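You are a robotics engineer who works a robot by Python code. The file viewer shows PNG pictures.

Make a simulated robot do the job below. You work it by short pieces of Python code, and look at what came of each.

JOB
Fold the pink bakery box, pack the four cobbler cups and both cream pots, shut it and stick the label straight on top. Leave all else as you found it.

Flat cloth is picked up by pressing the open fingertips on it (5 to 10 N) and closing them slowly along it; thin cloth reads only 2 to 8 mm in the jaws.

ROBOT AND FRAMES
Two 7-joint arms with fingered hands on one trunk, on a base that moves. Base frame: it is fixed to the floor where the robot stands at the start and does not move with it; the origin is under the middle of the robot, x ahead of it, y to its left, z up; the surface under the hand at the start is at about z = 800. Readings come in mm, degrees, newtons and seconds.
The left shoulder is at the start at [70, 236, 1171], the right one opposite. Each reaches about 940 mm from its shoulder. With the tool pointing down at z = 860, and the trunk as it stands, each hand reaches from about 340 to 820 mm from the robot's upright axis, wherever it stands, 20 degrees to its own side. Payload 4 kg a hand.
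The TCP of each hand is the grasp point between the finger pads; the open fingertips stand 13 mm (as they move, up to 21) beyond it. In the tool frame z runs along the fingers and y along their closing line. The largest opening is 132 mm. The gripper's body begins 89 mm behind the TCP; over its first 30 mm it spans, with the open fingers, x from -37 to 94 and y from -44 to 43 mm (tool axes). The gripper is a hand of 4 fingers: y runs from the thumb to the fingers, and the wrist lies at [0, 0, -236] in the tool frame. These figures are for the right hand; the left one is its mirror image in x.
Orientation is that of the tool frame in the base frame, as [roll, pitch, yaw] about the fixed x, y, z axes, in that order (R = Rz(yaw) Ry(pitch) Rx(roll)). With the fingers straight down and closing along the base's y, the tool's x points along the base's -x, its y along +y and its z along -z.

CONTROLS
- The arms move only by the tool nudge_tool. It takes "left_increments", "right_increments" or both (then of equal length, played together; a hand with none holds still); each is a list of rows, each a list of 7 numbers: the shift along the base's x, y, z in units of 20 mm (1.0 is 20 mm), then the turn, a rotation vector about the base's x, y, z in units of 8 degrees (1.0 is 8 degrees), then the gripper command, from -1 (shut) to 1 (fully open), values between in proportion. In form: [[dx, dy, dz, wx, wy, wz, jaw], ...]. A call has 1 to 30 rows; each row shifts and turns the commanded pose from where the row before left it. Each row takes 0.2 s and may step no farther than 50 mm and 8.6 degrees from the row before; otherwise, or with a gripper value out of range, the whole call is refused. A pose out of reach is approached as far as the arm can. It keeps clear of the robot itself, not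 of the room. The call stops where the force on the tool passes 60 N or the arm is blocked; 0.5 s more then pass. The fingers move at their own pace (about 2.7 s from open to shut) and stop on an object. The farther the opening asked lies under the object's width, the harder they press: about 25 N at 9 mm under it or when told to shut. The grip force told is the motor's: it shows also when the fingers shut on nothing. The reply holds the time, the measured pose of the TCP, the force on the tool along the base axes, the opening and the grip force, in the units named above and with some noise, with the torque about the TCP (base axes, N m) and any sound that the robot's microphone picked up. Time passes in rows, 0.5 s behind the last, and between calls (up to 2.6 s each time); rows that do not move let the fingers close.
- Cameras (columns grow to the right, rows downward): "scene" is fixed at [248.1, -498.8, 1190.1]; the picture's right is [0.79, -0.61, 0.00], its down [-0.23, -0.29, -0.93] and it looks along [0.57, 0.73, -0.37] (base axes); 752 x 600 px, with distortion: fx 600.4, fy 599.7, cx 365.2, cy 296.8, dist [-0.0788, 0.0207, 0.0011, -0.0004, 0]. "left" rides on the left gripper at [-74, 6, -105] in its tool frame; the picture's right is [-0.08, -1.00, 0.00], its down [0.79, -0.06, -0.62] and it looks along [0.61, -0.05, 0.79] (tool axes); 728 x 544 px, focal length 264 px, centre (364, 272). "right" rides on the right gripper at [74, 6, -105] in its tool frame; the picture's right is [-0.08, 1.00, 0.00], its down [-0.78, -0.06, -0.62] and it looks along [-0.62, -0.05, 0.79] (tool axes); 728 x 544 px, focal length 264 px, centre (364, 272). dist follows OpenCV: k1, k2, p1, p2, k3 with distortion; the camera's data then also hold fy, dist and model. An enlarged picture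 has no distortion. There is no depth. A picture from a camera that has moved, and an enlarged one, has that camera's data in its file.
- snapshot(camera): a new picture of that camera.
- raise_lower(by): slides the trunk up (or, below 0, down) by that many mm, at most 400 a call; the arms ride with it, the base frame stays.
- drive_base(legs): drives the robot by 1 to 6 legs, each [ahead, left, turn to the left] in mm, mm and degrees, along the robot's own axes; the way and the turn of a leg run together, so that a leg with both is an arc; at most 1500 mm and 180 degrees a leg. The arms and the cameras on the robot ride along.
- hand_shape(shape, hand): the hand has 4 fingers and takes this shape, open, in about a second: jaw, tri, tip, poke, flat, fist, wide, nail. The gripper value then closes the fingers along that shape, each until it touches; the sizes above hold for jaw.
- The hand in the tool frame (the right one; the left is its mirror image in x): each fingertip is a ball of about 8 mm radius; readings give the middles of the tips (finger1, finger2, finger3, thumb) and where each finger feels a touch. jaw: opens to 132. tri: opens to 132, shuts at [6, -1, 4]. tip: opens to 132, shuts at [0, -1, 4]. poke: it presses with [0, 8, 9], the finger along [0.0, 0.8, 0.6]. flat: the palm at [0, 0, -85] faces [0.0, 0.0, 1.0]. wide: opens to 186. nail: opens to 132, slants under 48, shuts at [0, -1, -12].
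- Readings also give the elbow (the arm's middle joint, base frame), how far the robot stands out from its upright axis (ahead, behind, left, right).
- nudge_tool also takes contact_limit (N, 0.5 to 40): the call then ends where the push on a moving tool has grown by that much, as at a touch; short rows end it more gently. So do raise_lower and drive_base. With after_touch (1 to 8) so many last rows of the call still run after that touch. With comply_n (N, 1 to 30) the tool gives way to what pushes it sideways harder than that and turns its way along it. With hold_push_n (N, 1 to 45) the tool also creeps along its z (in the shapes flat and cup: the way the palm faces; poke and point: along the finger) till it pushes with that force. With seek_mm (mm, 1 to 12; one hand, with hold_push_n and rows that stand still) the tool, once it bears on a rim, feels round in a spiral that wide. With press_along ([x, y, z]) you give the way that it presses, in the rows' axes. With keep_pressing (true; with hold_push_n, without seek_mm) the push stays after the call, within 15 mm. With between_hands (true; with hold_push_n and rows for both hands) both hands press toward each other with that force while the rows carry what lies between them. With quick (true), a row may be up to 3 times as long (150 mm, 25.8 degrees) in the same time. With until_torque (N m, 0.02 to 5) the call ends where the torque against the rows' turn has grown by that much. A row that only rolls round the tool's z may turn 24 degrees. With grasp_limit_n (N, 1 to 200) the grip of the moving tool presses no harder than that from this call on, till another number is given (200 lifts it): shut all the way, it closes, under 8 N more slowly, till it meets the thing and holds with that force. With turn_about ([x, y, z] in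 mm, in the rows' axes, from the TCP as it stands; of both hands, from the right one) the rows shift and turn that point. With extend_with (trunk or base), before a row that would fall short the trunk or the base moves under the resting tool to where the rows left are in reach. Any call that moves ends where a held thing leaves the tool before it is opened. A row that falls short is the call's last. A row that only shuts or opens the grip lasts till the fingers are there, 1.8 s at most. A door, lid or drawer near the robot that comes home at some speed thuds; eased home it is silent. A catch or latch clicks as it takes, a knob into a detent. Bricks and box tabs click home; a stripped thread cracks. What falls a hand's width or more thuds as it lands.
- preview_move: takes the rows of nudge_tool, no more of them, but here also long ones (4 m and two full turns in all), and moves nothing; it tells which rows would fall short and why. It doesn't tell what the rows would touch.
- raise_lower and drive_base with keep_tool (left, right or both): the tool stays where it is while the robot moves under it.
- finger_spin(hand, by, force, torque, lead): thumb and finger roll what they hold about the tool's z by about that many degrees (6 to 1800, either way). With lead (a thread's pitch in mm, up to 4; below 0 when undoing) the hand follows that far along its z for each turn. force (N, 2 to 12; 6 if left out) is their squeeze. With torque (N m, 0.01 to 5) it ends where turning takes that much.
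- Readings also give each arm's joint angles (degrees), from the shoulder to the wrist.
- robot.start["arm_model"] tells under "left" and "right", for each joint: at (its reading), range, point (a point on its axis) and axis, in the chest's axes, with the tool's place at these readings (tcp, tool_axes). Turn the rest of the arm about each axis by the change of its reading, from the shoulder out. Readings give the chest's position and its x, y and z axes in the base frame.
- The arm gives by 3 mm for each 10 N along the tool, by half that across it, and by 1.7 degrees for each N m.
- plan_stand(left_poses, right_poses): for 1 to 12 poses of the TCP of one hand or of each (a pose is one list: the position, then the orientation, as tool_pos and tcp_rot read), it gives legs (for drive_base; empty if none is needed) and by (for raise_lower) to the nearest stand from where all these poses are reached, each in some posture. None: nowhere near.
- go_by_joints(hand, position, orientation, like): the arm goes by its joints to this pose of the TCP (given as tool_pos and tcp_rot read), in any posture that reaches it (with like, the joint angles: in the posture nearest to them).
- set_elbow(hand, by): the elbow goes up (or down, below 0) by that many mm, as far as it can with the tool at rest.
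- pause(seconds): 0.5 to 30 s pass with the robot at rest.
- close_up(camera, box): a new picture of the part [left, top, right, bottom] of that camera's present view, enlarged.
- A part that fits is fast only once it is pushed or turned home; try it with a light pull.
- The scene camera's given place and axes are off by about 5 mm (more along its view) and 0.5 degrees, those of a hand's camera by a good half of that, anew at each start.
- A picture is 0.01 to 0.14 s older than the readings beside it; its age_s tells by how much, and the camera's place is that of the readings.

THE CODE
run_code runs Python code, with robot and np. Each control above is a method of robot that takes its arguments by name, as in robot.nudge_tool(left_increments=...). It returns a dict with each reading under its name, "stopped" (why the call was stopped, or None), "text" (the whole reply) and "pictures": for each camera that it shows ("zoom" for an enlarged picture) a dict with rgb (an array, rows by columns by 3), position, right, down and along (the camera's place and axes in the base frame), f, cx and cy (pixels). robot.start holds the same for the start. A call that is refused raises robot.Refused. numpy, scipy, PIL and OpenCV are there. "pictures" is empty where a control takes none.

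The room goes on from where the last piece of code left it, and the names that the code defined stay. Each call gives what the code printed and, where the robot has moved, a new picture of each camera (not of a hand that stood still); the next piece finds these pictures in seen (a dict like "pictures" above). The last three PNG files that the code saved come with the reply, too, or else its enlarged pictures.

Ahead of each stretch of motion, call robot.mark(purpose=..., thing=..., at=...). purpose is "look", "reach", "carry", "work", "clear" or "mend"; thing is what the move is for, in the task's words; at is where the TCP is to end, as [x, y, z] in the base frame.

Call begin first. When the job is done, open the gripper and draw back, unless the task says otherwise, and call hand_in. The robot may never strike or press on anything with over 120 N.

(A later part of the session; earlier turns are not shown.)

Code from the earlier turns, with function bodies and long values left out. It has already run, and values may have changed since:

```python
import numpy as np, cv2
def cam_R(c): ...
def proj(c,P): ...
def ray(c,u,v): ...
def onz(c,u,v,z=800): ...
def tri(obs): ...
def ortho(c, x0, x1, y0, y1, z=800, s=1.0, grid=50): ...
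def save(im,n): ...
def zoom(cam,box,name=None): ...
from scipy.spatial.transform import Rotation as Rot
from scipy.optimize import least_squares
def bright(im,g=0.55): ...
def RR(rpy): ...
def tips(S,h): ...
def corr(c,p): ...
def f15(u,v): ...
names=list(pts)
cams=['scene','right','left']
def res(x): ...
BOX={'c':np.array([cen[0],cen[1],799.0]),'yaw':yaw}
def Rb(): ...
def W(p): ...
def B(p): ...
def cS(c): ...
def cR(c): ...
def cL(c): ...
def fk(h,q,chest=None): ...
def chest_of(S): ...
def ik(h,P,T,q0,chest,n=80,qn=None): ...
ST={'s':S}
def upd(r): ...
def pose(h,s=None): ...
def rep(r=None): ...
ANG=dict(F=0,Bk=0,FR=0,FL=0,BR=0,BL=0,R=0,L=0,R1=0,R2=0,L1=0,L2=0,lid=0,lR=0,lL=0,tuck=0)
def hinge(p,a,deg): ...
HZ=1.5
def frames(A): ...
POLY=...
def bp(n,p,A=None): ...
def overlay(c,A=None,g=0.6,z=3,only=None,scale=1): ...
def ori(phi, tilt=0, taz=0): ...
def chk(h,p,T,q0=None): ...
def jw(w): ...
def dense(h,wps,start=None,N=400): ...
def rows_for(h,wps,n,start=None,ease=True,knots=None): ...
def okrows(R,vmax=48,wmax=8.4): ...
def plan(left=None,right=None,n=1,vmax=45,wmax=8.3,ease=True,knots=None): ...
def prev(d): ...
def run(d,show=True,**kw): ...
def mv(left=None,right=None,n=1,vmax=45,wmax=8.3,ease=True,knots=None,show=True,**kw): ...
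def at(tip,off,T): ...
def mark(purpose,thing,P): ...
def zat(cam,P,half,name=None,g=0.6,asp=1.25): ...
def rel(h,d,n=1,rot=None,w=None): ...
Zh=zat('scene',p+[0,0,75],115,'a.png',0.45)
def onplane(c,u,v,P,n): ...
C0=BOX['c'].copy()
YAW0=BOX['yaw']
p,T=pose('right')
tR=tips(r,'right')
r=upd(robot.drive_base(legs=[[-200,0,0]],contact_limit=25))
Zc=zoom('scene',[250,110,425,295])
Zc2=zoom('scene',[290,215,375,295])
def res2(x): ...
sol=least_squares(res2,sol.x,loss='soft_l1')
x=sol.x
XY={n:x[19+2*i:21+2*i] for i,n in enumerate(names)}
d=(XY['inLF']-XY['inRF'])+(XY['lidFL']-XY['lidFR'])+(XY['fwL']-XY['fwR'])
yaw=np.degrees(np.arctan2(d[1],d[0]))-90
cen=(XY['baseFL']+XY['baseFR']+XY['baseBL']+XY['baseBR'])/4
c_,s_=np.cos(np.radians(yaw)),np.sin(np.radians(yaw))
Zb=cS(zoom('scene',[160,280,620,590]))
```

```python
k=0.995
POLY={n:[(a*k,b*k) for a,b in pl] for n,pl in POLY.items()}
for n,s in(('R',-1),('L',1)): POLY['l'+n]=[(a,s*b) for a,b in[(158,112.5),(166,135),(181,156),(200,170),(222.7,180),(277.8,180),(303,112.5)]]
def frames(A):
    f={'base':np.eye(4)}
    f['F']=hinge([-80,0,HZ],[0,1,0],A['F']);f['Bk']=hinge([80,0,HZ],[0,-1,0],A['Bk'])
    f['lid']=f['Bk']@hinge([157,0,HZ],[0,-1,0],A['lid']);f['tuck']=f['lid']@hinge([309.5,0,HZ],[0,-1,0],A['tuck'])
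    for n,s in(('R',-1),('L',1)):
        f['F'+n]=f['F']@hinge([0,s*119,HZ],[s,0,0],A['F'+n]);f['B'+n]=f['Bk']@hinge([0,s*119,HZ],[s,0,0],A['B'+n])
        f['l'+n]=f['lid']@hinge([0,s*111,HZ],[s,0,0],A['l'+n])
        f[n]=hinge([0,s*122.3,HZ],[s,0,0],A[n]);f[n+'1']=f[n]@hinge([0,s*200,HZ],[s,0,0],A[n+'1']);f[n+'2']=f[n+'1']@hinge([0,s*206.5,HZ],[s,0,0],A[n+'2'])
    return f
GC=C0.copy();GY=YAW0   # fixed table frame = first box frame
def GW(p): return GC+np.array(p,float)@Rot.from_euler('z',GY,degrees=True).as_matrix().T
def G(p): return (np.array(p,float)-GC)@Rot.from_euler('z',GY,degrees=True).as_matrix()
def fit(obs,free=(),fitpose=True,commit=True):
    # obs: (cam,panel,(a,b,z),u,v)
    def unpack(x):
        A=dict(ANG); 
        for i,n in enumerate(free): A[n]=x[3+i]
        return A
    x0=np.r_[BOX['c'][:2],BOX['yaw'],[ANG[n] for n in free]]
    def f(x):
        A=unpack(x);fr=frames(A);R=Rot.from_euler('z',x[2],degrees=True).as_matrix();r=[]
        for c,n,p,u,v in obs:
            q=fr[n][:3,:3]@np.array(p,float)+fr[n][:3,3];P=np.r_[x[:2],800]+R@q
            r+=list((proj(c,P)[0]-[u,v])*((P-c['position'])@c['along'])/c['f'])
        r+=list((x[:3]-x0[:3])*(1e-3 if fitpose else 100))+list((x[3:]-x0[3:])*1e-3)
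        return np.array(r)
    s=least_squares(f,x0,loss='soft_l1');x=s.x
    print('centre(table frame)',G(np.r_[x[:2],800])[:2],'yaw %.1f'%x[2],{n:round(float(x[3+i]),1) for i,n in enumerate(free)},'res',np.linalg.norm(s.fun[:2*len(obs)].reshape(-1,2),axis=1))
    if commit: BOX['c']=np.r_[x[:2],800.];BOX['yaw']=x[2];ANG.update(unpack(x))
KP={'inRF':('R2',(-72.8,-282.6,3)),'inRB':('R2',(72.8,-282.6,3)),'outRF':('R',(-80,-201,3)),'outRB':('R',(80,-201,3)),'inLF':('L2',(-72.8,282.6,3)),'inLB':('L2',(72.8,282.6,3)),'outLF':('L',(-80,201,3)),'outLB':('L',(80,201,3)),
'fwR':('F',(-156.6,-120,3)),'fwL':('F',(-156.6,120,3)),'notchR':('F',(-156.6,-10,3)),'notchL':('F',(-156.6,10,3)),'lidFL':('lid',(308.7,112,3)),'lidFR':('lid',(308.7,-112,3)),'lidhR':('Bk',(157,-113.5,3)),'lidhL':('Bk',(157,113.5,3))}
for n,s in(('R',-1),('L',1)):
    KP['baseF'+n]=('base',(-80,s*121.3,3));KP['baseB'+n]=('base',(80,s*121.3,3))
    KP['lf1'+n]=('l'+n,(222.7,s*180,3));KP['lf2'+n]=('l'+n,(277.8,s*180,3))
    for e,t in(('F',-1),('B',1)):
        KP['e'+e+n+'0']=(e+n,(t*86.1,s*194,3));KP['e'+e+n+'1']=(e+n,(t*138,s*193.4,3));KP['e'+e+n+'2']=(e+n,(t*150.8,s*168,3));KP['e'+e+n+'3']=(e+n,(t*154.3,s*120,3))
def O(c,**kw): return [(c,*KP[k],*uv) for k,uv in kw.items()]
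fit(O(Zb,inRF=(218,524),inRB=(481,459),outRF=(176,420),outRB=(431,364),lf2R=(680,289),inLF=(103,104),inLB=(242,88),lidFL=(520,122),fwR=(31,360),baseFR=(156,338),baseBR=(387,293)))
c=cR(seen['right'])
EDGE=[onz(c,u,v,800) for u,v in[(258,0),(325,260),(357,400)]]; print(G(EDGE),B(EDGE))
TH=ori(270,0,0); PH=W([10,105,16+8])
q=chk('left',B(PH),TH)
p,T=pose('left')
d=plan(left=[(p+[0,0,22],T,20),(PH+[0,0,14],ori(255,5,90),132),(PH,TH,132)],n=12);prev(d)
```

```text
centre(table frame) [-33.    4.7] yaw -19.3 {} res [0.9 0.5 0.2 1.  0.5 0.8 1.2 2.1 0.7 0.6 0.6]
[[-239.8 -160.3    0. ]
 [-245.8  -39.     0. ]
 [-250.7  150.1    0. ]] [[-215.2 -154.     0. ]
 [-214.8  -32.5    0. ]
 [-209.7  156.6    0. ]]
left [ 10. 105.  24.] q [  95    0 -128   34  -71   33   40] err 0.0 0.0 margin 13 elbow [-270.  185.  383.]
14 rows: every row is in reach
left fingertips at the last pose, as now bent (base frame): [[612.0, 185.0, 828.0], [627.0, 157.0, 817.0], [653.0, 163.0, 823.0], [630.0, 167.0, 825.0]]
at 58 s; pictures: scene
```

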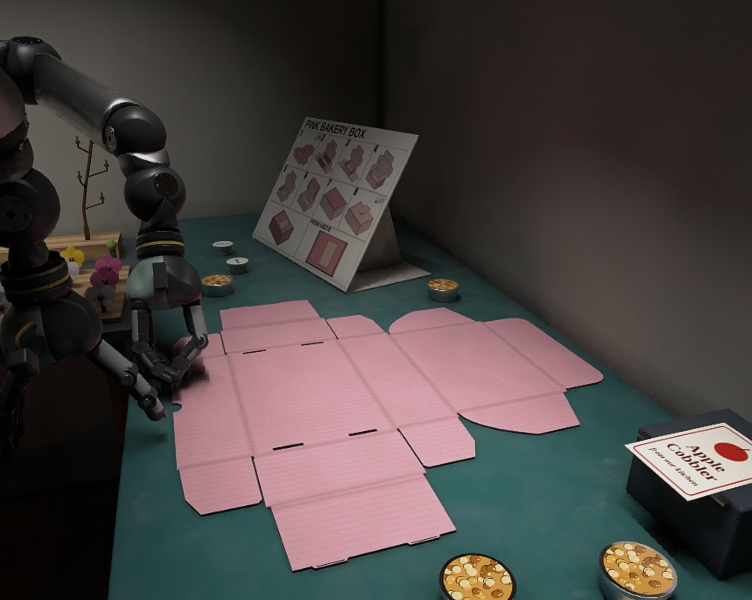

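```python
mark('mend','pink bakery box',PH-[0,0,8])
p,T=pose('left')
d=plan(left=[(p+[0,0,24],T,132),(PH+[0,0,14],ori(262,3,90),132),(PH,TH,132)],n=15)
r=run(d,show=False)
r=run({'left_increments':rel('left',[0,0,-14],6)},contact_limit=4)
print(B(tips(r,'left')),r['left_fingertips'])
```

```text
t 64.5 stopped: stopped in row 6 (left hand): the force on the tool changed by as much as was asked; the commanded pose now lies on the row's line, as far along as the tool got
left B [ 10.2 104.5  16.3] z [0.0, -0.0, -1.0] y [-0.0, -1.0, 0.0] F [ 1.2 -0.8  1.1] w 131.3 g 0.0 q [94, 2, -122, 34, -74, 28, 38]
right B [-249.1  -55.4   31.2] z [0.09, -0.0, -1.0] y [-1.0, 0.05, -0.09] F [-0.7  0.5  0.3] w 131.5 g 0.0 q [111, 11, -119, 113, -60, 5, 10]
    left_touch: [[-22.8, 74.6, 13.5], -, -, [0.5, -75.9, 13.0]]
[[-12.5  30.3  11.8]
 [  9.9  30.3  11.1]
 [ 33.2  30.7  12. ]
 [  9.8 180.6  13.5]] [[-22.5, 74.3, 4.5], [-0.1, 74.2, 5.2], [23.2, 73.8, 4.3], [-0.5, -76.1, 2.8]]
at 65 s; pictures: scene, left
```

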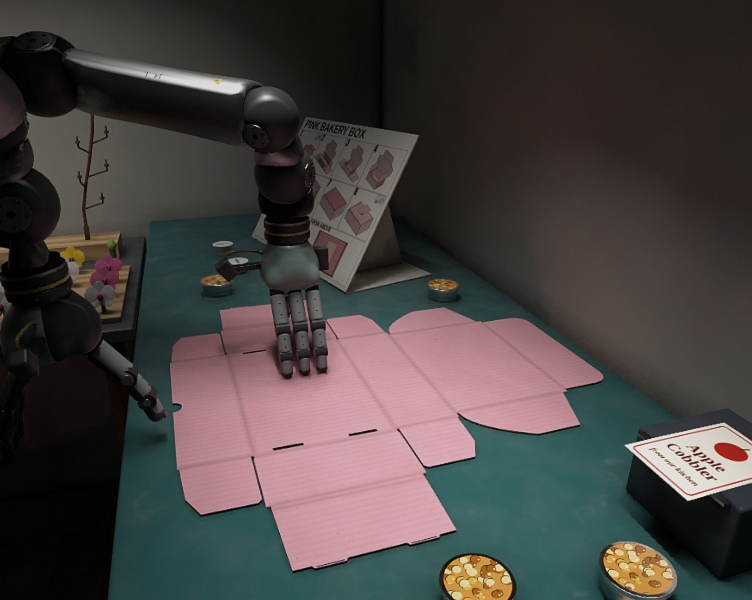

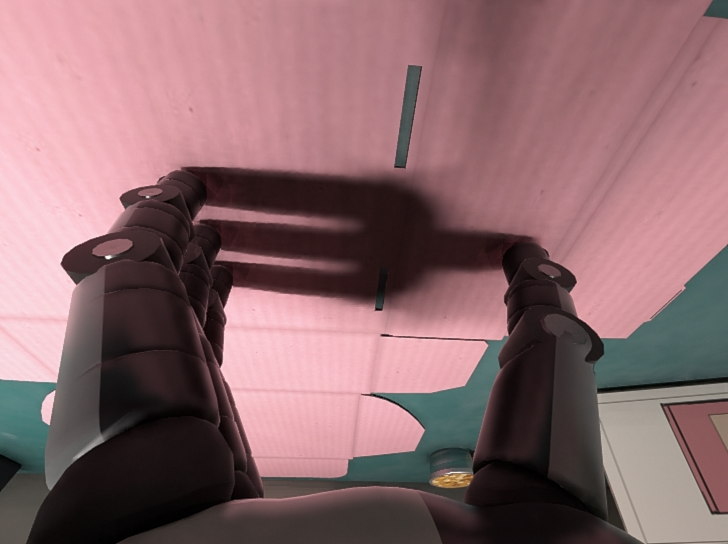

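```python
mark('work','pink bakery box',W([10-163,105,16]))
im0=seen['left']['rgb'][50:180,380:440].astype(np.float32).mean(2)
r=run({'left_increments':rel('left',[0,0,0],3)+rel('left',[-30,0,0],4)},hold_push_n=8)
im1=robot.snapshot(camera='left')['pictures']['left']['rgb'].astype(np.float32).mean(2)
m=cv2.matchTemplate(im1,im0,cv2.TM_CCOEFF_NORMED); loc=np.unravel_index(m.argmax(),m.shape); print(loc,m.max())
if abs(loc[0]-50)<10 and abs(loc[1]-380)<10:
    r=run({'left_increments':rel('left',[-133,0,0],11)},hold_push_n=8)
```

```text
t 66.4 stopped: None
left B [-18.6 103.7  14.4] z [0.01, -0.01, -1.0] y [0.0, -1.0, 0.01] F [3.8 0.8 6.8] w 132.1 g 0.1 q [95, 11, -114, 53, -74, 17, 46]
right B [-249.2  -55.5   31.4] z [0.09, -0.0, -1.0] y [-0.99, 0.05, -0.09] F [ 0.9 -0.3 -0.3] w 131.5 g 0.1 q [111, 11, -119, 113, -60, 5, 10]
    left_touch: [[-23.5, 74.0, 12.1], [0.2, 75.0, 12.1], [23.1, 74.9, 12.2], [1.2, -77.0, 10.8]]
(np.int64(43), np.int64(380)) 0.6693708
t 69.1 stopped: None
left B [-153.7  104.4   13.3] z [0.01, -0.0, -1.0] y [-0.0, -1.0, 0.0] F [ 2.2 -0.1  6.7] w 130.9 g 0.0 q [95, 29, -105, 96, -77, 3, 70]
right B [-249.2  -55.4   31.4] z [0.09, -0.0, -1.0] y [-0.99, 0.05, -0.09] F [ 1.1  0.3 -0.5] w 131.5 g 0.0 q [111, 11, -119, 113, -60, 5, 10]
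    left_touch: [[-23.0, 75.4, 12.1], [-0.6, 75.2, 11.6], [23.4, 74.7, 12.9], [0.2, -75.9, 10.6]]
at 69 s; pictures: scene, left
```

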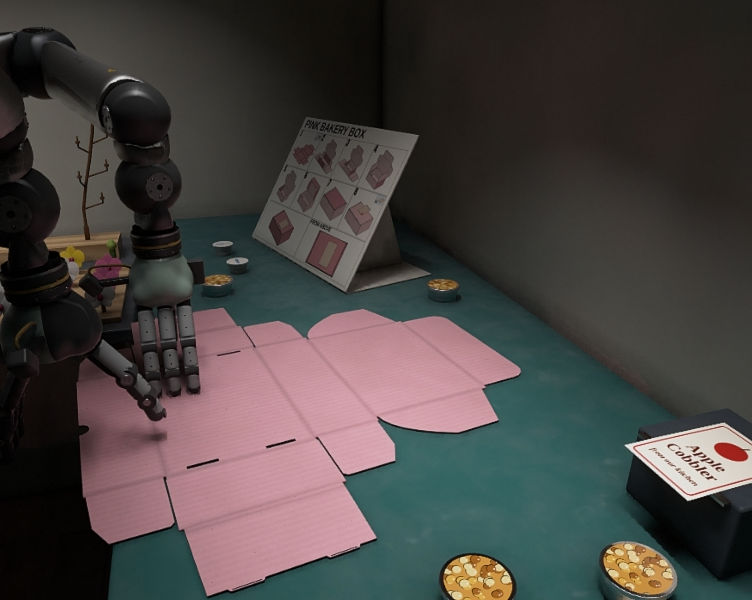

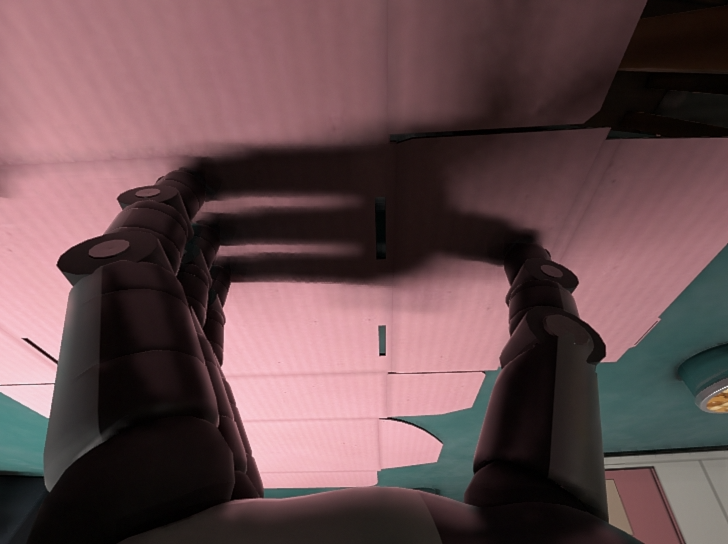

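```python
Zb=cS(zoom('scene',[60,290,540,600])); save(bright(Zb['rgb']),'a.png')
BOX['c']=W([-105,0,0])
save(overlay(Zb),'b.png')
```

```text
at 69 s; pictures: a.png, b.png
```

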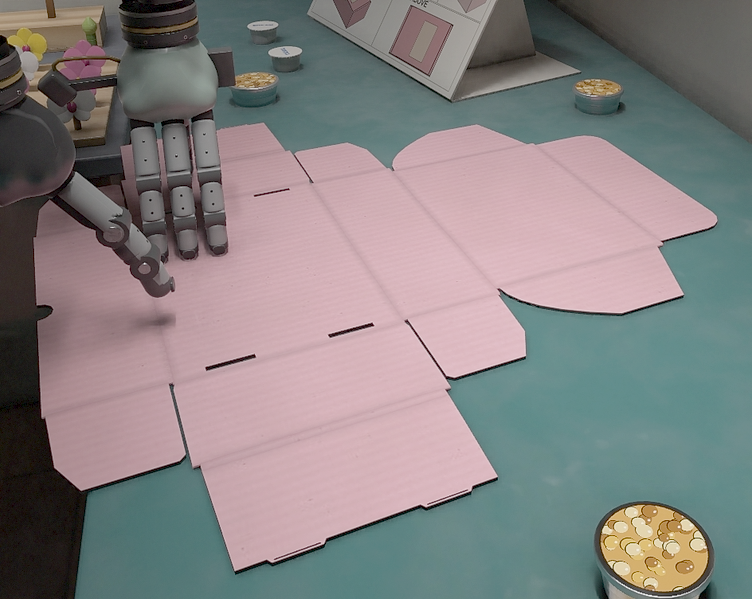

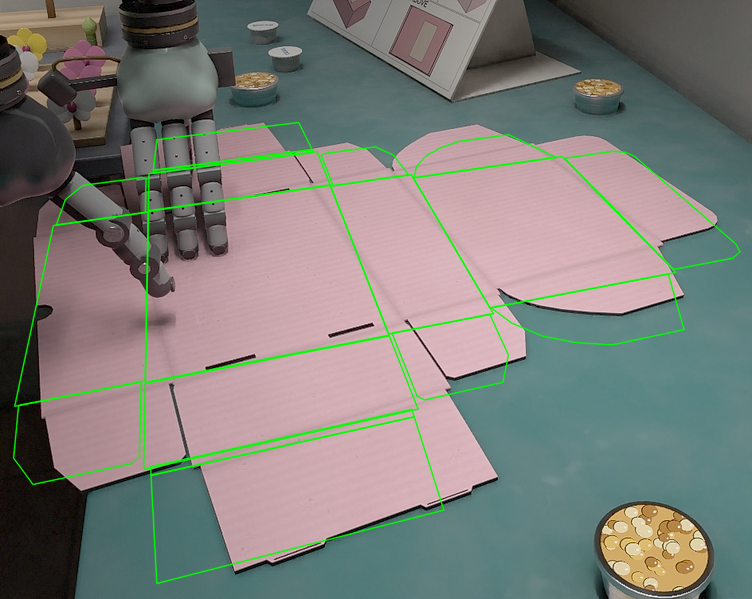

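```python
fit(O(Zb,inRF=(235,570),inRB=(497,476),outRF=(192,466),outRB=(451,388),lf2R=(683,294),inLB=(264,124),lidFL=(539,143),fwR=(41,417),baseFR=(173,383),baseBR=(407,320),eBR1=(526,356)))
print(B(EDGE))
for v in(-280,-200,-60,0,100,200,280):
    e=B(EDGE); k_=np.polyfit(e[:,1],e[:,0],1); print(v,np.polyval(k_,v).round(1))
rep()
```

```text
centre(table frame) [-136.7    1.2] yaw -12.2 {} res [0.5 0.6 0.5 0.8 0.8 1.6 6.5 0.6 0.3 0.8 0.4]
[[-129.9 -140.9    0. ]
 [-114.5  -20.4    0. ]
 [ -86.1  166.6    0. ]]
-280 -150.5
-200 -139.0
-60 -119.0
0 -110.4
100 -96.1
200 -81.8
280 -70.3
t 69.1 stopped: None
left B [-36.9 107.9  13.3] z [0.01, -0.0, -1.0] y [-0.12, -0.99, 0.0] F [ 2.1 -0.4  6.7] w 130.9 g 0.0 q [95, 29, -105, 96, -77, 3, 70]
right B [-151.5  -38.9   31.4] z [0.09, -0.01, -1.0] y [-0.98, 0.17, -0.09] F [ 1.1  0.1 -0.5] w 131.5 g 0.0 q [111, 11, -119, 113, -60, 5, 10]
    left_touch: [[-23.0, 75.4, 12.1], [-0.6, 75.2, 11.6], [23.4, 74.7, 12.9], [0.2, -75.9, 10.6]]
at 69 s; pictures: none, as the robot has not moved
```

```python
TH=ori(270,0,0); pl,Tl=pose('left')
TK=ori(180,40,180); FK=np.array([0,43,7.])
PK=at([-152,-45,-22],FK,TK)
mark('reach','front wall of the box',PK)
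pr,Tr=pose('right')
d=plan(left=[(pl+[0,0,9],Tl),(W([18,108,24]),TH),(W([22,108,18]),TH)],
       right=[(at([-200,-42,10],FK,ori(177,20,180)),ori(177,20,180),70),(at([-180,-45,-22],FK,TK),TK,70),(PK,TK,70)],n=12)
prev(d)
for p,T in rows_for('right',[(at([-200,-42,10],FK,ori(177,20,180)),ori(177,20,180),70),(at([-180,-45,-22],FK,TK),TK,70),(PK,TK,70)],12)[1]:
    print([B(p+T@np.array(o)).round().tolist() for o in([0,74,5],[0,43,7],[0,-76,4],[0,-45,6])])
```

```text
12 rows: every row is in reach
left fingertips at the last pose, as now bent (base frame): [[496.0, 141.0, 811.0], [519.0, 136.0, 811.0], [541.0, 131.0, 811.0], [550.0, 284.0, 813.0]]
right fingertips at the last pose, as now bent (base frame): [[305.0, 80.0, 759.0], [308.0, 103.0, 759.0], [313.0, 125.0, 759.0], [419.0, 79.0, 856.0]]
[[-225.0, -28.0, 18.0], [-195.0, -33.0, 20.0], [-78.0, -52.0, 36.0], [-108.0, -47.0, 31.0]]
[[-228.0, -31.0, 14.0], [-197.0, -35.0, 17.0], [-82.0, -51.0, 40.0], [-111.0, -47.0, 33.0]]
[[-230.0, -35.0, 10.0], [-200.0, -38.0, 15.0], [-85.0, -51.0, 45.0], [-115.0, -47.0, 36.0]]
[[-231.0, -38.0, 5.0], [-200.0, -40.0, 12.0], [-88.0, -50.0, 49.0], [-117.0, -47.0, 38.0]]
[[-230.0, -40.0, 1.0], [-200.0, -42.0, 10.0], [-89.0, -48.0, 54.0], [-118.0, -47.0, 41.0]]
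[[-227.0, -41.0, -6.0], [-198.0, -43.0, 5.0], [-91.0, -48.0, 56.0], [-118.0, -46.0, 42.0]]
[[-223.0, -42.0, -16.0], [-195.0, -43.0, -3.0], [-92.0, -47.0, 56.0], [-118.0, -46.0, 40.0]]
[[-218.0, -43.0, -26.0], [-191.0, -44.0, -11.0], [-92.0, -46.0, 55.0], [-117.0, -46.0, 37.0]]
[[-212.0, -44.0, -35.0], [-186.0, -45.0, -18.0], [-92.0, -46.0, 55.0], [-116.0, -45.0, 35.0]]
[[-205.0, -45.0, -40.0], [-180.0, -45.0, -22.0], [-91.0, -45.0, 57.0], [-113.0, -45.0, 35.0]]
[[-189.0, -45.0, -40.0], [-164.0, -45.0, -22.0], [-74.0, -45.0, 57.0], [-97.0, -45.0, 35.0]]
[[-177.0, -45.0, -40.0], [-152.0, -45.0, -22.0], [-63.0, -45.0, 57.0], [-85.0, -45.0, 35.0]]
at 69 s; pictures: scene
```

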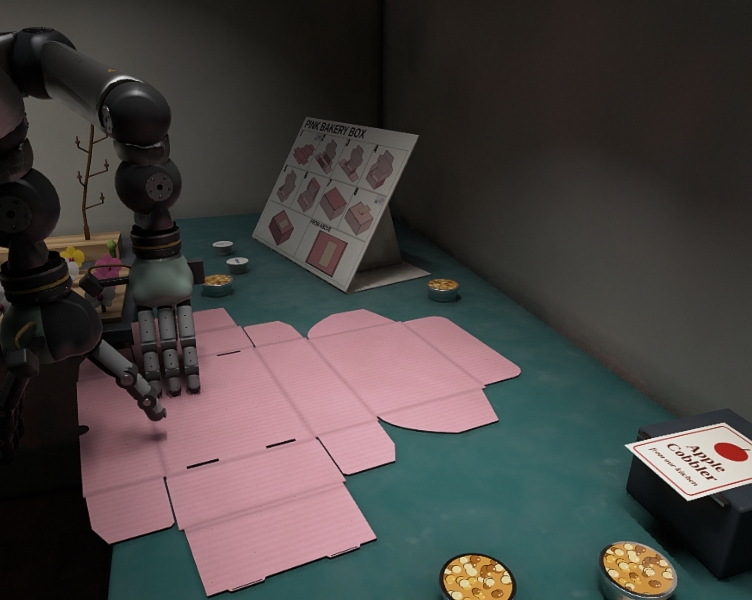

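```python
r=run(d,show=False)
r=run({'left_increments':rel('left',[0,0,-3],2)+rel('left',[0,0,0],4)},hold_push_n=12,keep_pressing=True)
print(B(tips(r,'right')),r['right_fingertips'])
p,T=pose('right'); Zh=zat('right',tips(r,'right')[0],45,'a.png',0.45)
Zh=zat('scene',W([-150,-45,30]),90,'b.png',0.45)
```

```text
t 74.0 stopped: None
left B [ 20.9 109.7  13.8] z [-0.01, -0.0, -1.0] y [-0.0, -1.0, 0.0] F [-1.6  0.4 12.5] w 131.7 g 0.1 q [100, 23, -114, 81, -71, 12, 68]
right B [-124.3  -43.8    9.6] z [0.64, 0.0, -0.77] y [-0.77, -0.0, -0.64] F [ 0.4 -0.1  0.5] w 70.2 g 0.1 q [108, 2, -130, 127, -62, -44, 22]
    left_touch: [[-23.4, 73.9, 11.5], [-1.4, 74.2, 10.8], [22.9, 73.5, 11.6], [-0.7, -75.9, 10.7]]
[[-153.5  -67.1  -21.9]
 [-153.7  -44.2  -22.1]
 [-153.9  -20.6  -21.7]
 [ -87.   -43.9   35.6]] [[23.1, 42.7, 5.4], [0.2, 42.9, 5.4], [-23.4, 42.7, 5.0], [0.2, -45.3, 4.1]]
at 74 s; pictures: scene, right, left, a.png, b.png
```

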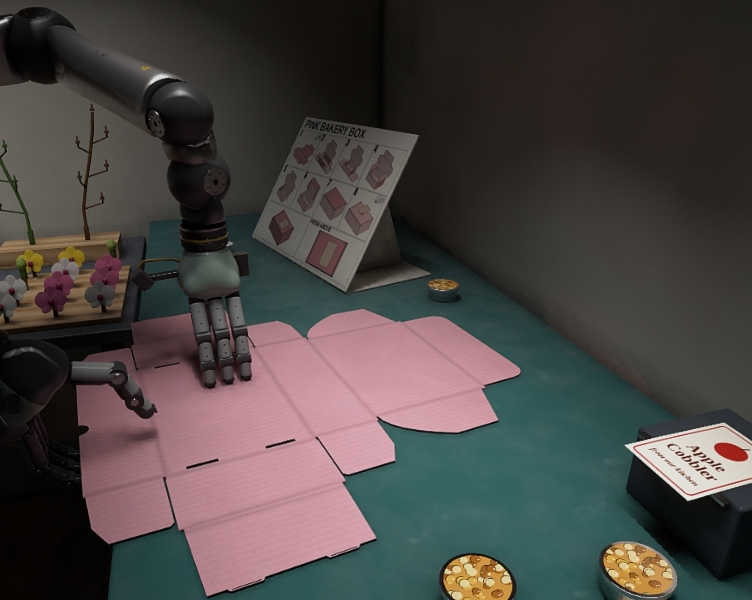

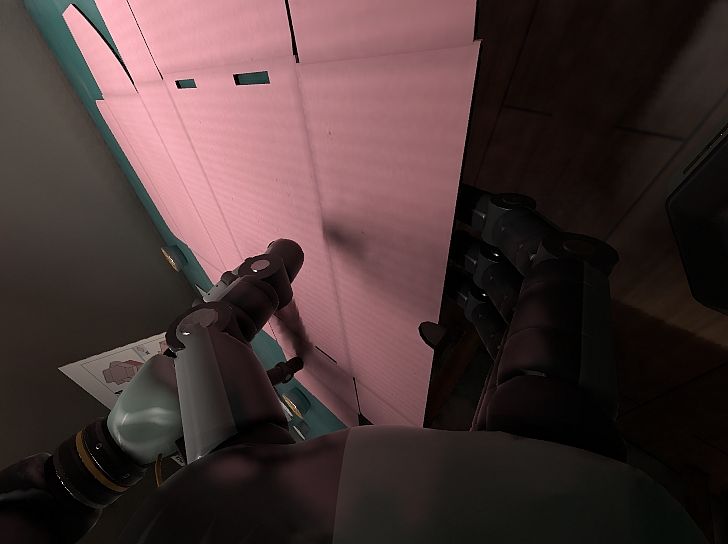

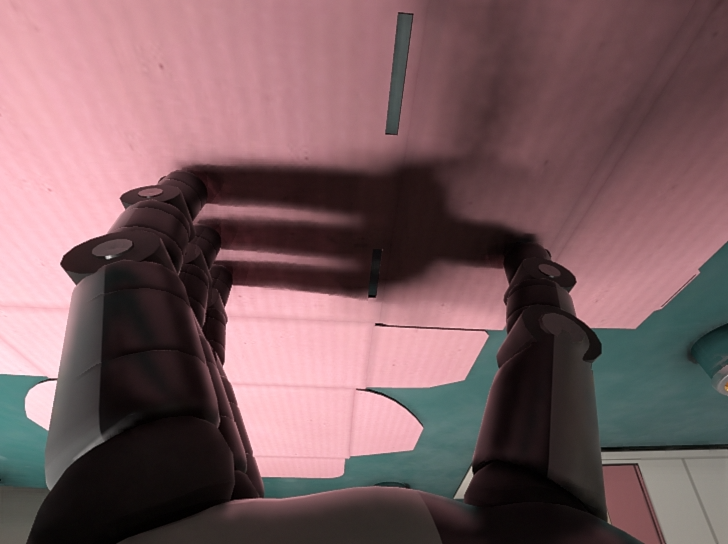

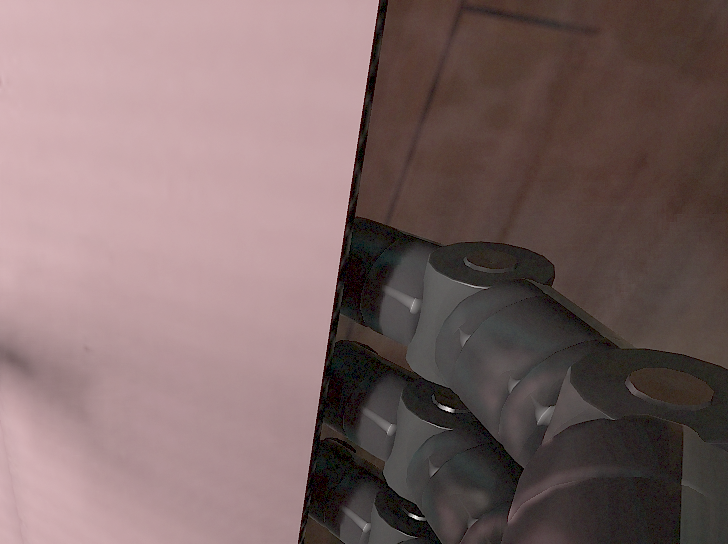

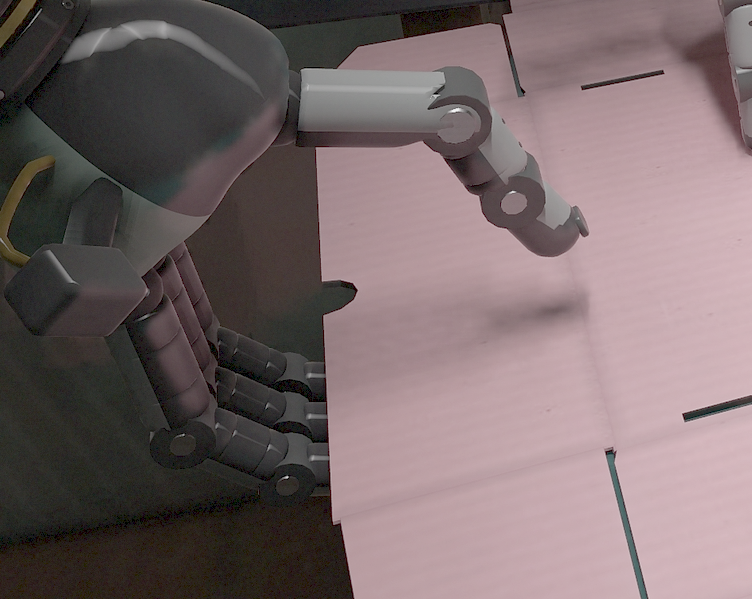

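```python
p,T=pose('right')
for n,(u,v),xx in[('pip',(182,444),33),('dip',(287,485),33),('tpip',(457,124),11),('tdip',(513,202),10)]:
    print(n,(onplane(Zh,u,v,p+T[:,0]*xx,T[:,0])-p)@T)
FK=np.array([0,42.8,5.3])
def fw(th,r=65,v=-45):
    t=np.radians(th); return np.array([-80,v,1.5])+r*np.array([-np.cos(t),0,np.sin(t)])+9.7*np.array([-np.sin(t),0,-np.cos(t)])
mark('work','front wall of the box',at(fw(105,60),FK,TK))
wp=[(at(fw(th,r_),FK,TK),TK) for th,r_ in[(0,67),(15,67),(30,66),(45,65),(60,63),(75,61),(90,60),(105,60)]]
r=mv(right=wp,n=14)
Zb=zat('scene',W([-80,-130,40]),75,'a.png',0.5)
```

```text
pip [ 33.   52.8 -47.3]
dip [ 33.   49.6 -13.9]
tpip [ 11.  -62.4 -47.6]
tdip [ 10.  -51.3 -15.6]
t 77.3 stopped: None
left B [ 22.  108.9  14.9] z [-0.01, -0.01, -1.0] y [0.01, -1.0, 0.01] F [3.4 0.4 9.7] w 131.7 g 0.1 q [100, 23, -114, 81, -71, 12, 69]
right B [-44.6 -44.7  95. ] z [0.64, -0.0, -0.77] y [-0.77, 0.0, -0.64] F [-4.3 -0.5 -1.5] w 69.8 g 0.1 q [117, 10, -123, 119, -57, -29, 6]
    left_touch: [[-22.7, 74.5, 11.8], [-0.4, 74.4, 11.1], [23.4, 73.6, 12.0], [-0.1, -75.3, 9.6]]
    right_touch: [[23.0, 37.2, 10.1], [-0.1, 38.0, 9.8], [-23.2, 39.2, 9.1], -]
at 77 s; pictures: scene, right, a.png
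```

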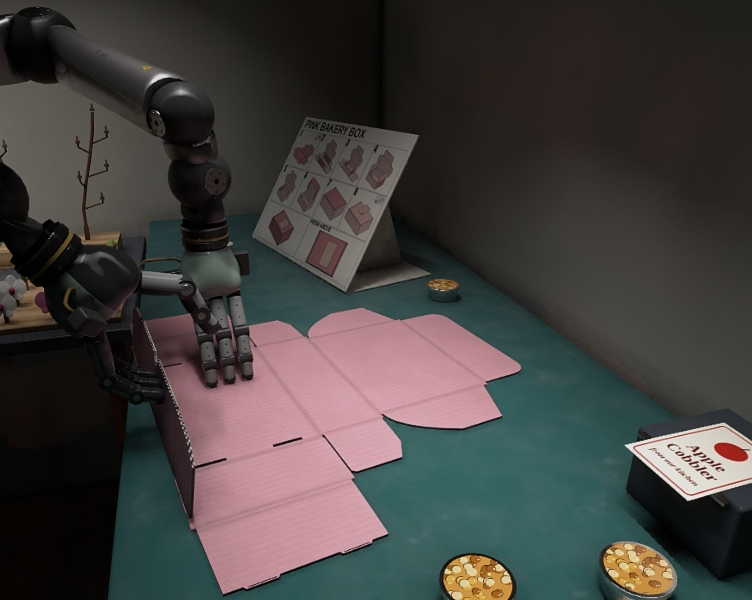

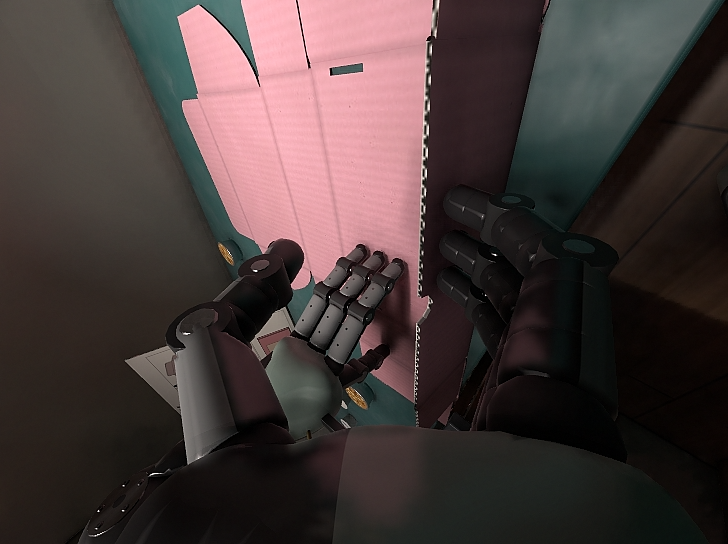

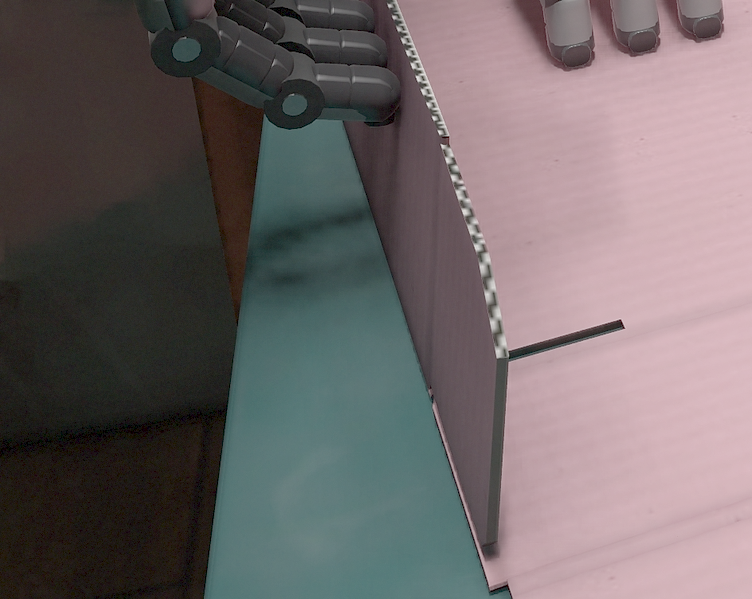

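```python
Zb=cS(zoom('scene',[100,290,540,600])); save(bright(Zb['rgb']),'a.png')
Zb2=zat('scene',W([-80,-130,40]),75)
c=cR(seen['right']); save(bright(cv2.resize(c['rgb'],None,fx=1.5,fy=1.5,interpolation=cv2.INTER_CUBIC)),'b.png')
```

```text
at 77 s; pictures: a.png, b.png
```

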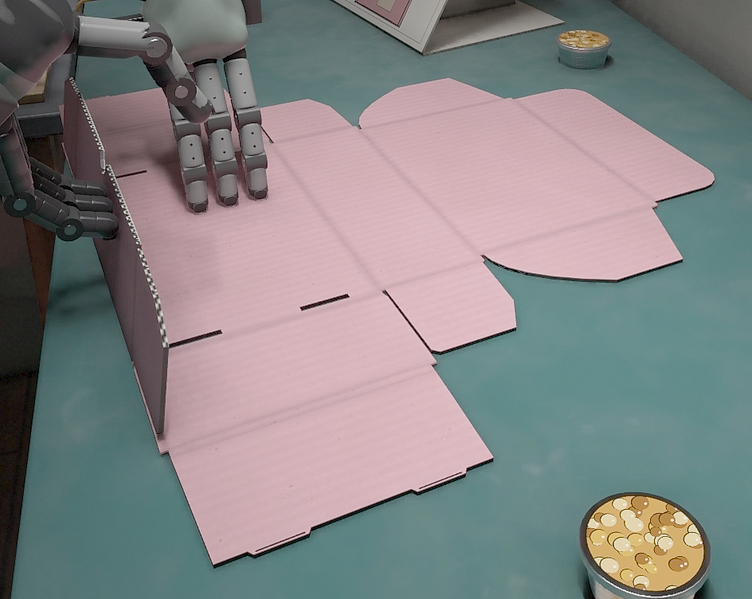

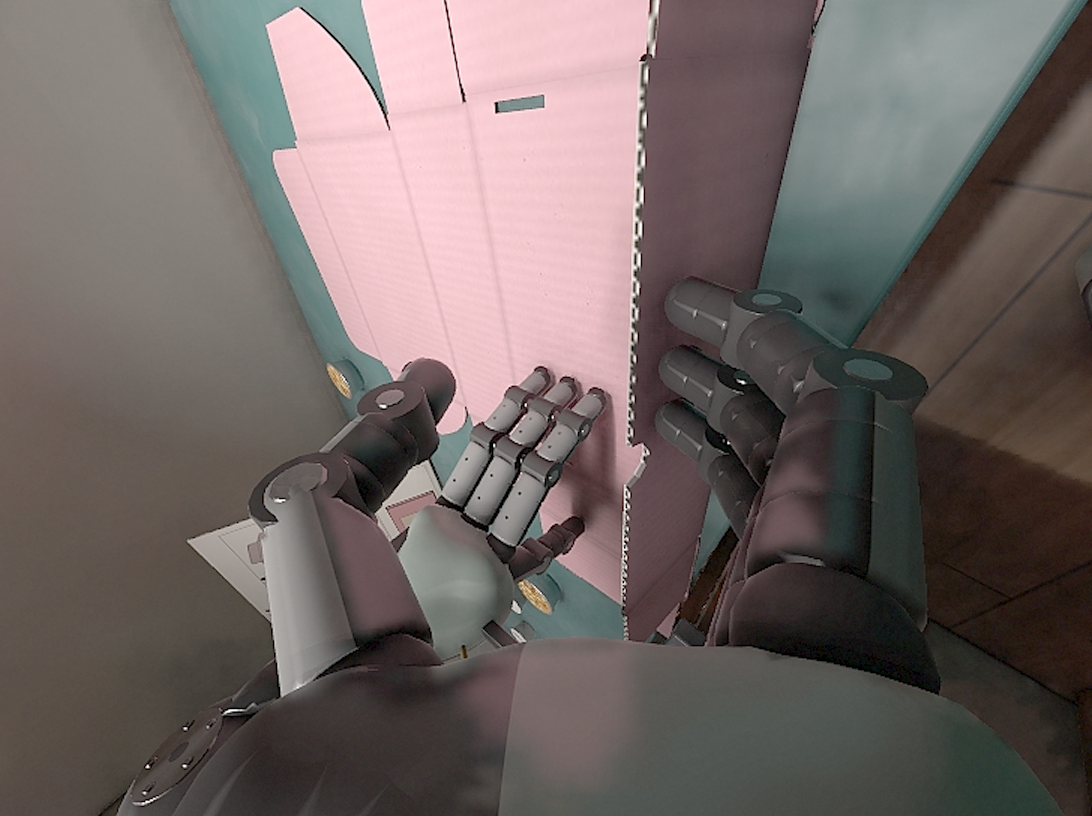

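```python
fit(O(Zb,inRF=(214,564),inRB=(493,458),outRF=(161,452),outRB=(437,362),lf2R=(682,259),lidFL=(512,97),baseBR=(385,291),eBR1=(516,327),lidFR=(657,205)))
ANG['F']=95
fit(O(Zb2,fwR=(449,137),eFR1=(508,358),eFR0=(497,543)),free=['F','FR'],fitpose=False)
for n,uv in{'fwR':(449,137),'eFR1':(508,358),'eFR0':(497,543)}.items(): print(n,B(onplane(Zb2,*uv,W([0,KP[n][1][1],0]),Rb()[:,1])))
print(B(tri([(Zb2,449,137),(c,*f15(640,58))])[0]))
save(overlay(Zb2),'a.png'); save(overlay(c,scale=1.5),'b.png'); rep()
```

```text
centre(table frame) [-131.5    0.6] yaw -10.8 {} res [0.4 0.3 0.3 0.3 0.7 0.8 0.6 0.3 0.9]
centre(table frame) [-131.5    0.6] yaw -10.8 {'F': 99.1, 'FR': 0.9} res [1.4 1.2 1.1]
fwR [ -66.2 -120.    78.4]
eFR1 [ -68.2 -193.4   59.9]
eFR0 [ -76.4 -194.     8.5]
[ -67.8 -122.5   79. ]
t 77.3 stopped: None
left B [ 19.5 109.9  14.9] z [-0.01, -0.01, -1.0] y [-0.01, -1.0, 0.01] F [3.4 0.3 9.7] w 131.7 g 0.1 q [100, 23, -114, 81, -71, 12, 69]
right B [-50.6 -42.1  95. ] z [0.64, -0.02, -0.77] y [-0.77, 0.02, -0.64] F [-4.3 -0.4 -1.5] w 69.8 g 0.1 q [117, 10, -123, 119, -57, -29, 6]
    left_touch: [[-22.7, 74.5, 11.8], [-0.4, 74.4, 11.1], [23.4, 73.6, 12.0], [-0.1, -75.3, 9.6]]
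    right_touch: [[23.0, 37.2, 10.1], [-0.1, 38.0, 9.8], [-23.2, 39.2, 9.1], -]
at 77 s; pictures: a.png, b.png
```

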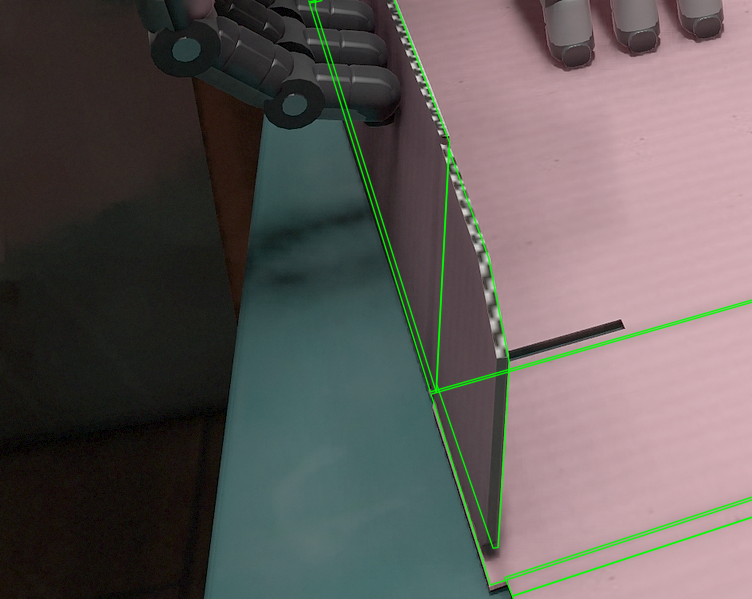

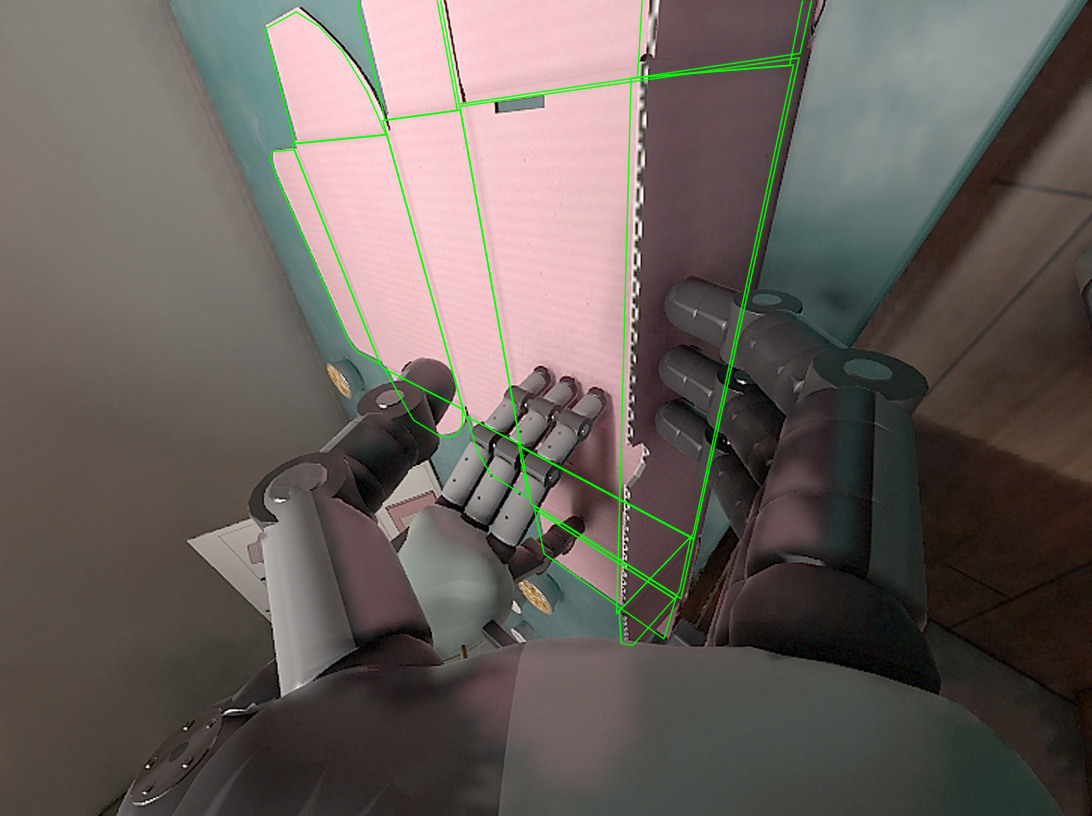

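```python
TK=ori(180,40,180)
def fw(th,r=65,v=-45):
    t=np.radians(th); return np.array([-80,v,1.5])+r*np.array([-np.cos(t),0,np.sin(t)])+9.7*np.array([-np.sin(t),0,-np.cos(t)])
print(B(tips(ST['s'],'right')))
wp=[(at(fw(th,r_,-42),FK,TK),TK) for th,r_ in[(85,61),(70,62)]]
r=mv(right=wp,n=4)
Zb2=zat('scene',W([-80,-130,40]),75,'a.png',0.5)
```

```text
[[-79.9 -64.3  63.9]
 [-79.2 -41.4  64.3]
 [-79.6 -18.   63.8]
 [-13.2 -43.3 120.9]]
t 78.6 stopped: None
left B [ 19.5 109.7  14.8] z [-0.01, -0.01, -1.0] y [-0.02, -1.0, 0.01] F [ 3.2 -0.7 11.5] w 131.8 g 0.1 q [100, 23, -114, 81, -71, 12, 69]
right B [-79.3 -41.   87.6] z [0.64, 0.0, -0.77] y [-0.77, -0.01, -0.64] F [-1.3  0.7 -0.7] w 69.7 g 0.0 q [118, 10, -124, 125, -58, -32, 10]
    left_touch: [[-23.1, 73.1, 11.8], [0.2, 74.4, 12.4], [23.2, 73.9, 12.9], [-0.7, -76.6, 11.2]]
    right_touch: [-, [-0.1, 34.3, 8.3], [-22.9, 34.6, 7.6], -]
at 79 s; pictures: scene, right, a.png
```

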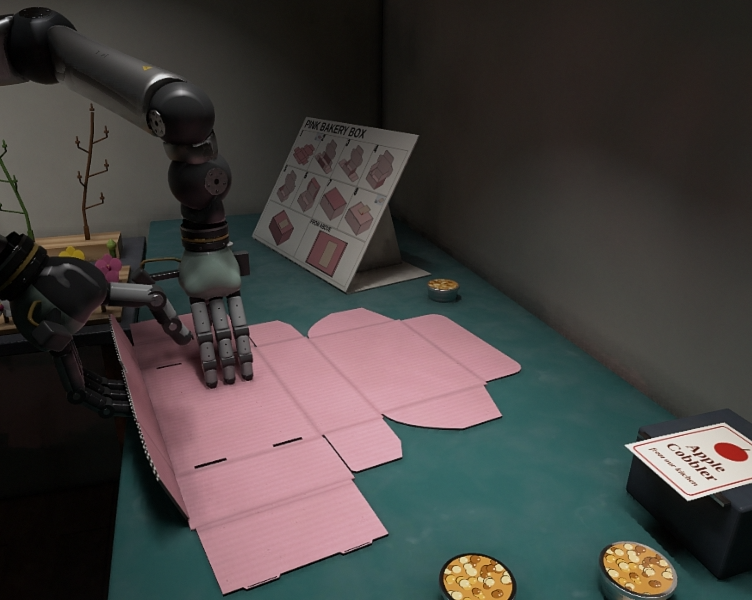

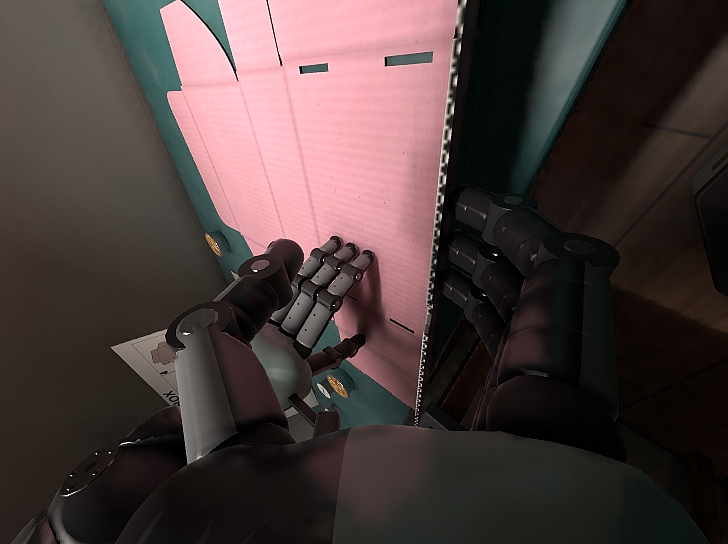

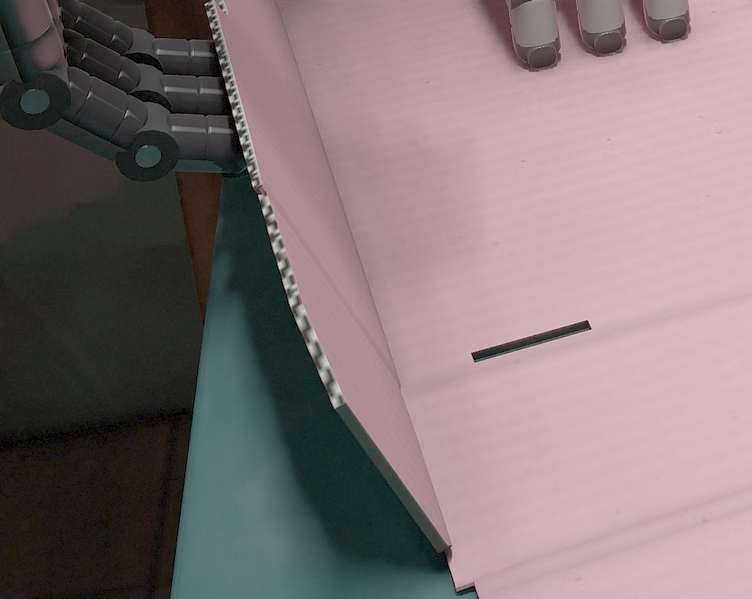

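```python
fit(O(Zb2,fwR=(267,190),eFR1=(345,402),eFR0=(451,547)),free=['F','FR'],fitpose=False)
r=run({'left_increments':rel('left',[0,0,0],5)},hold_push_n=26,keep_pressing=True)
mark('work','front wall of the box',at(fw(138,60,-42),FK,TK))
wp=[(at(fw(th,r_,-42),FK,TK),TK) for th,r_ in[(85,62),(100,62),(115,62),(127,62),(139,62)]]
r=mv(right=wp,n=9)
Zb2=zat('scene',W([-60,-130,40]),75,'a.png',0.5)
```

```text
centre(table frame) [-131.5    0.6] yaw -10.8 {'F': 70.5, 'FR': 0.8} res [0.8 1.3 0.6]
t 79.9 stopped: None
left B [ 20.  110.2  13.6] z [-0.0, -0.01, -1.0] y [-0.02, -1.0, 0.01] F [ 0.6  1.8 26.8] w 131.7 g 0.0 q [99, 22, -114, 80, -71, 12, 68]
right B [-82.3 -42.   87.9] z [0.64, 0.0, -0.77] y [-0.77, -0.01, -0.64] F [-1.6 -0.3 -1.1] w 70.5 g 0.0 q [118, 10, -124, 125, -58, -32, 9]
    left_touch: [[-22.8, 73.5, 10.9], [-0.5, 75.8, 11.1], [23.6, 74.2, 11.2], [-0.1, -76.0, 9.7]]
    right_touch: [[23.6, 35.9, 7.7], [0.5, 36.6, 7.9], [-22.5, 36.6, 8.0], -]
t 82.2 stopped: None
left B [ 19.9 110.7  13.4] z [-0.0, -0.01, -1.0] y [-0.02, -1.0, 0.01] F [ 1.   1.2 24.7] w 131.2 g 0.0 q [99, 22, -114, 80, -70, 12, 68]
right B [-12.4 -40.7  82.7] z [0.64, 0.0, -0.77] y [-0.77, 0.01, -0.64] F [-6.6 -0.   5. ] w 69.3 g 0.0 q [114, 10, -125, 111, -51, -27, -4]
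    left_touch: [[-22.3, 73.9, 11.5], [0.6, 77.2, 11.0], [22.3, 74.0, 11.9], [0.3, -75.4, 9.8]]
    right_touch: [[19.6, 43.6, 14.4], [-3.3, 44.2, 13.8], [-24.7, 41.3, 14.9], -]
at 82 s; pictures: scene, right, a.png
```

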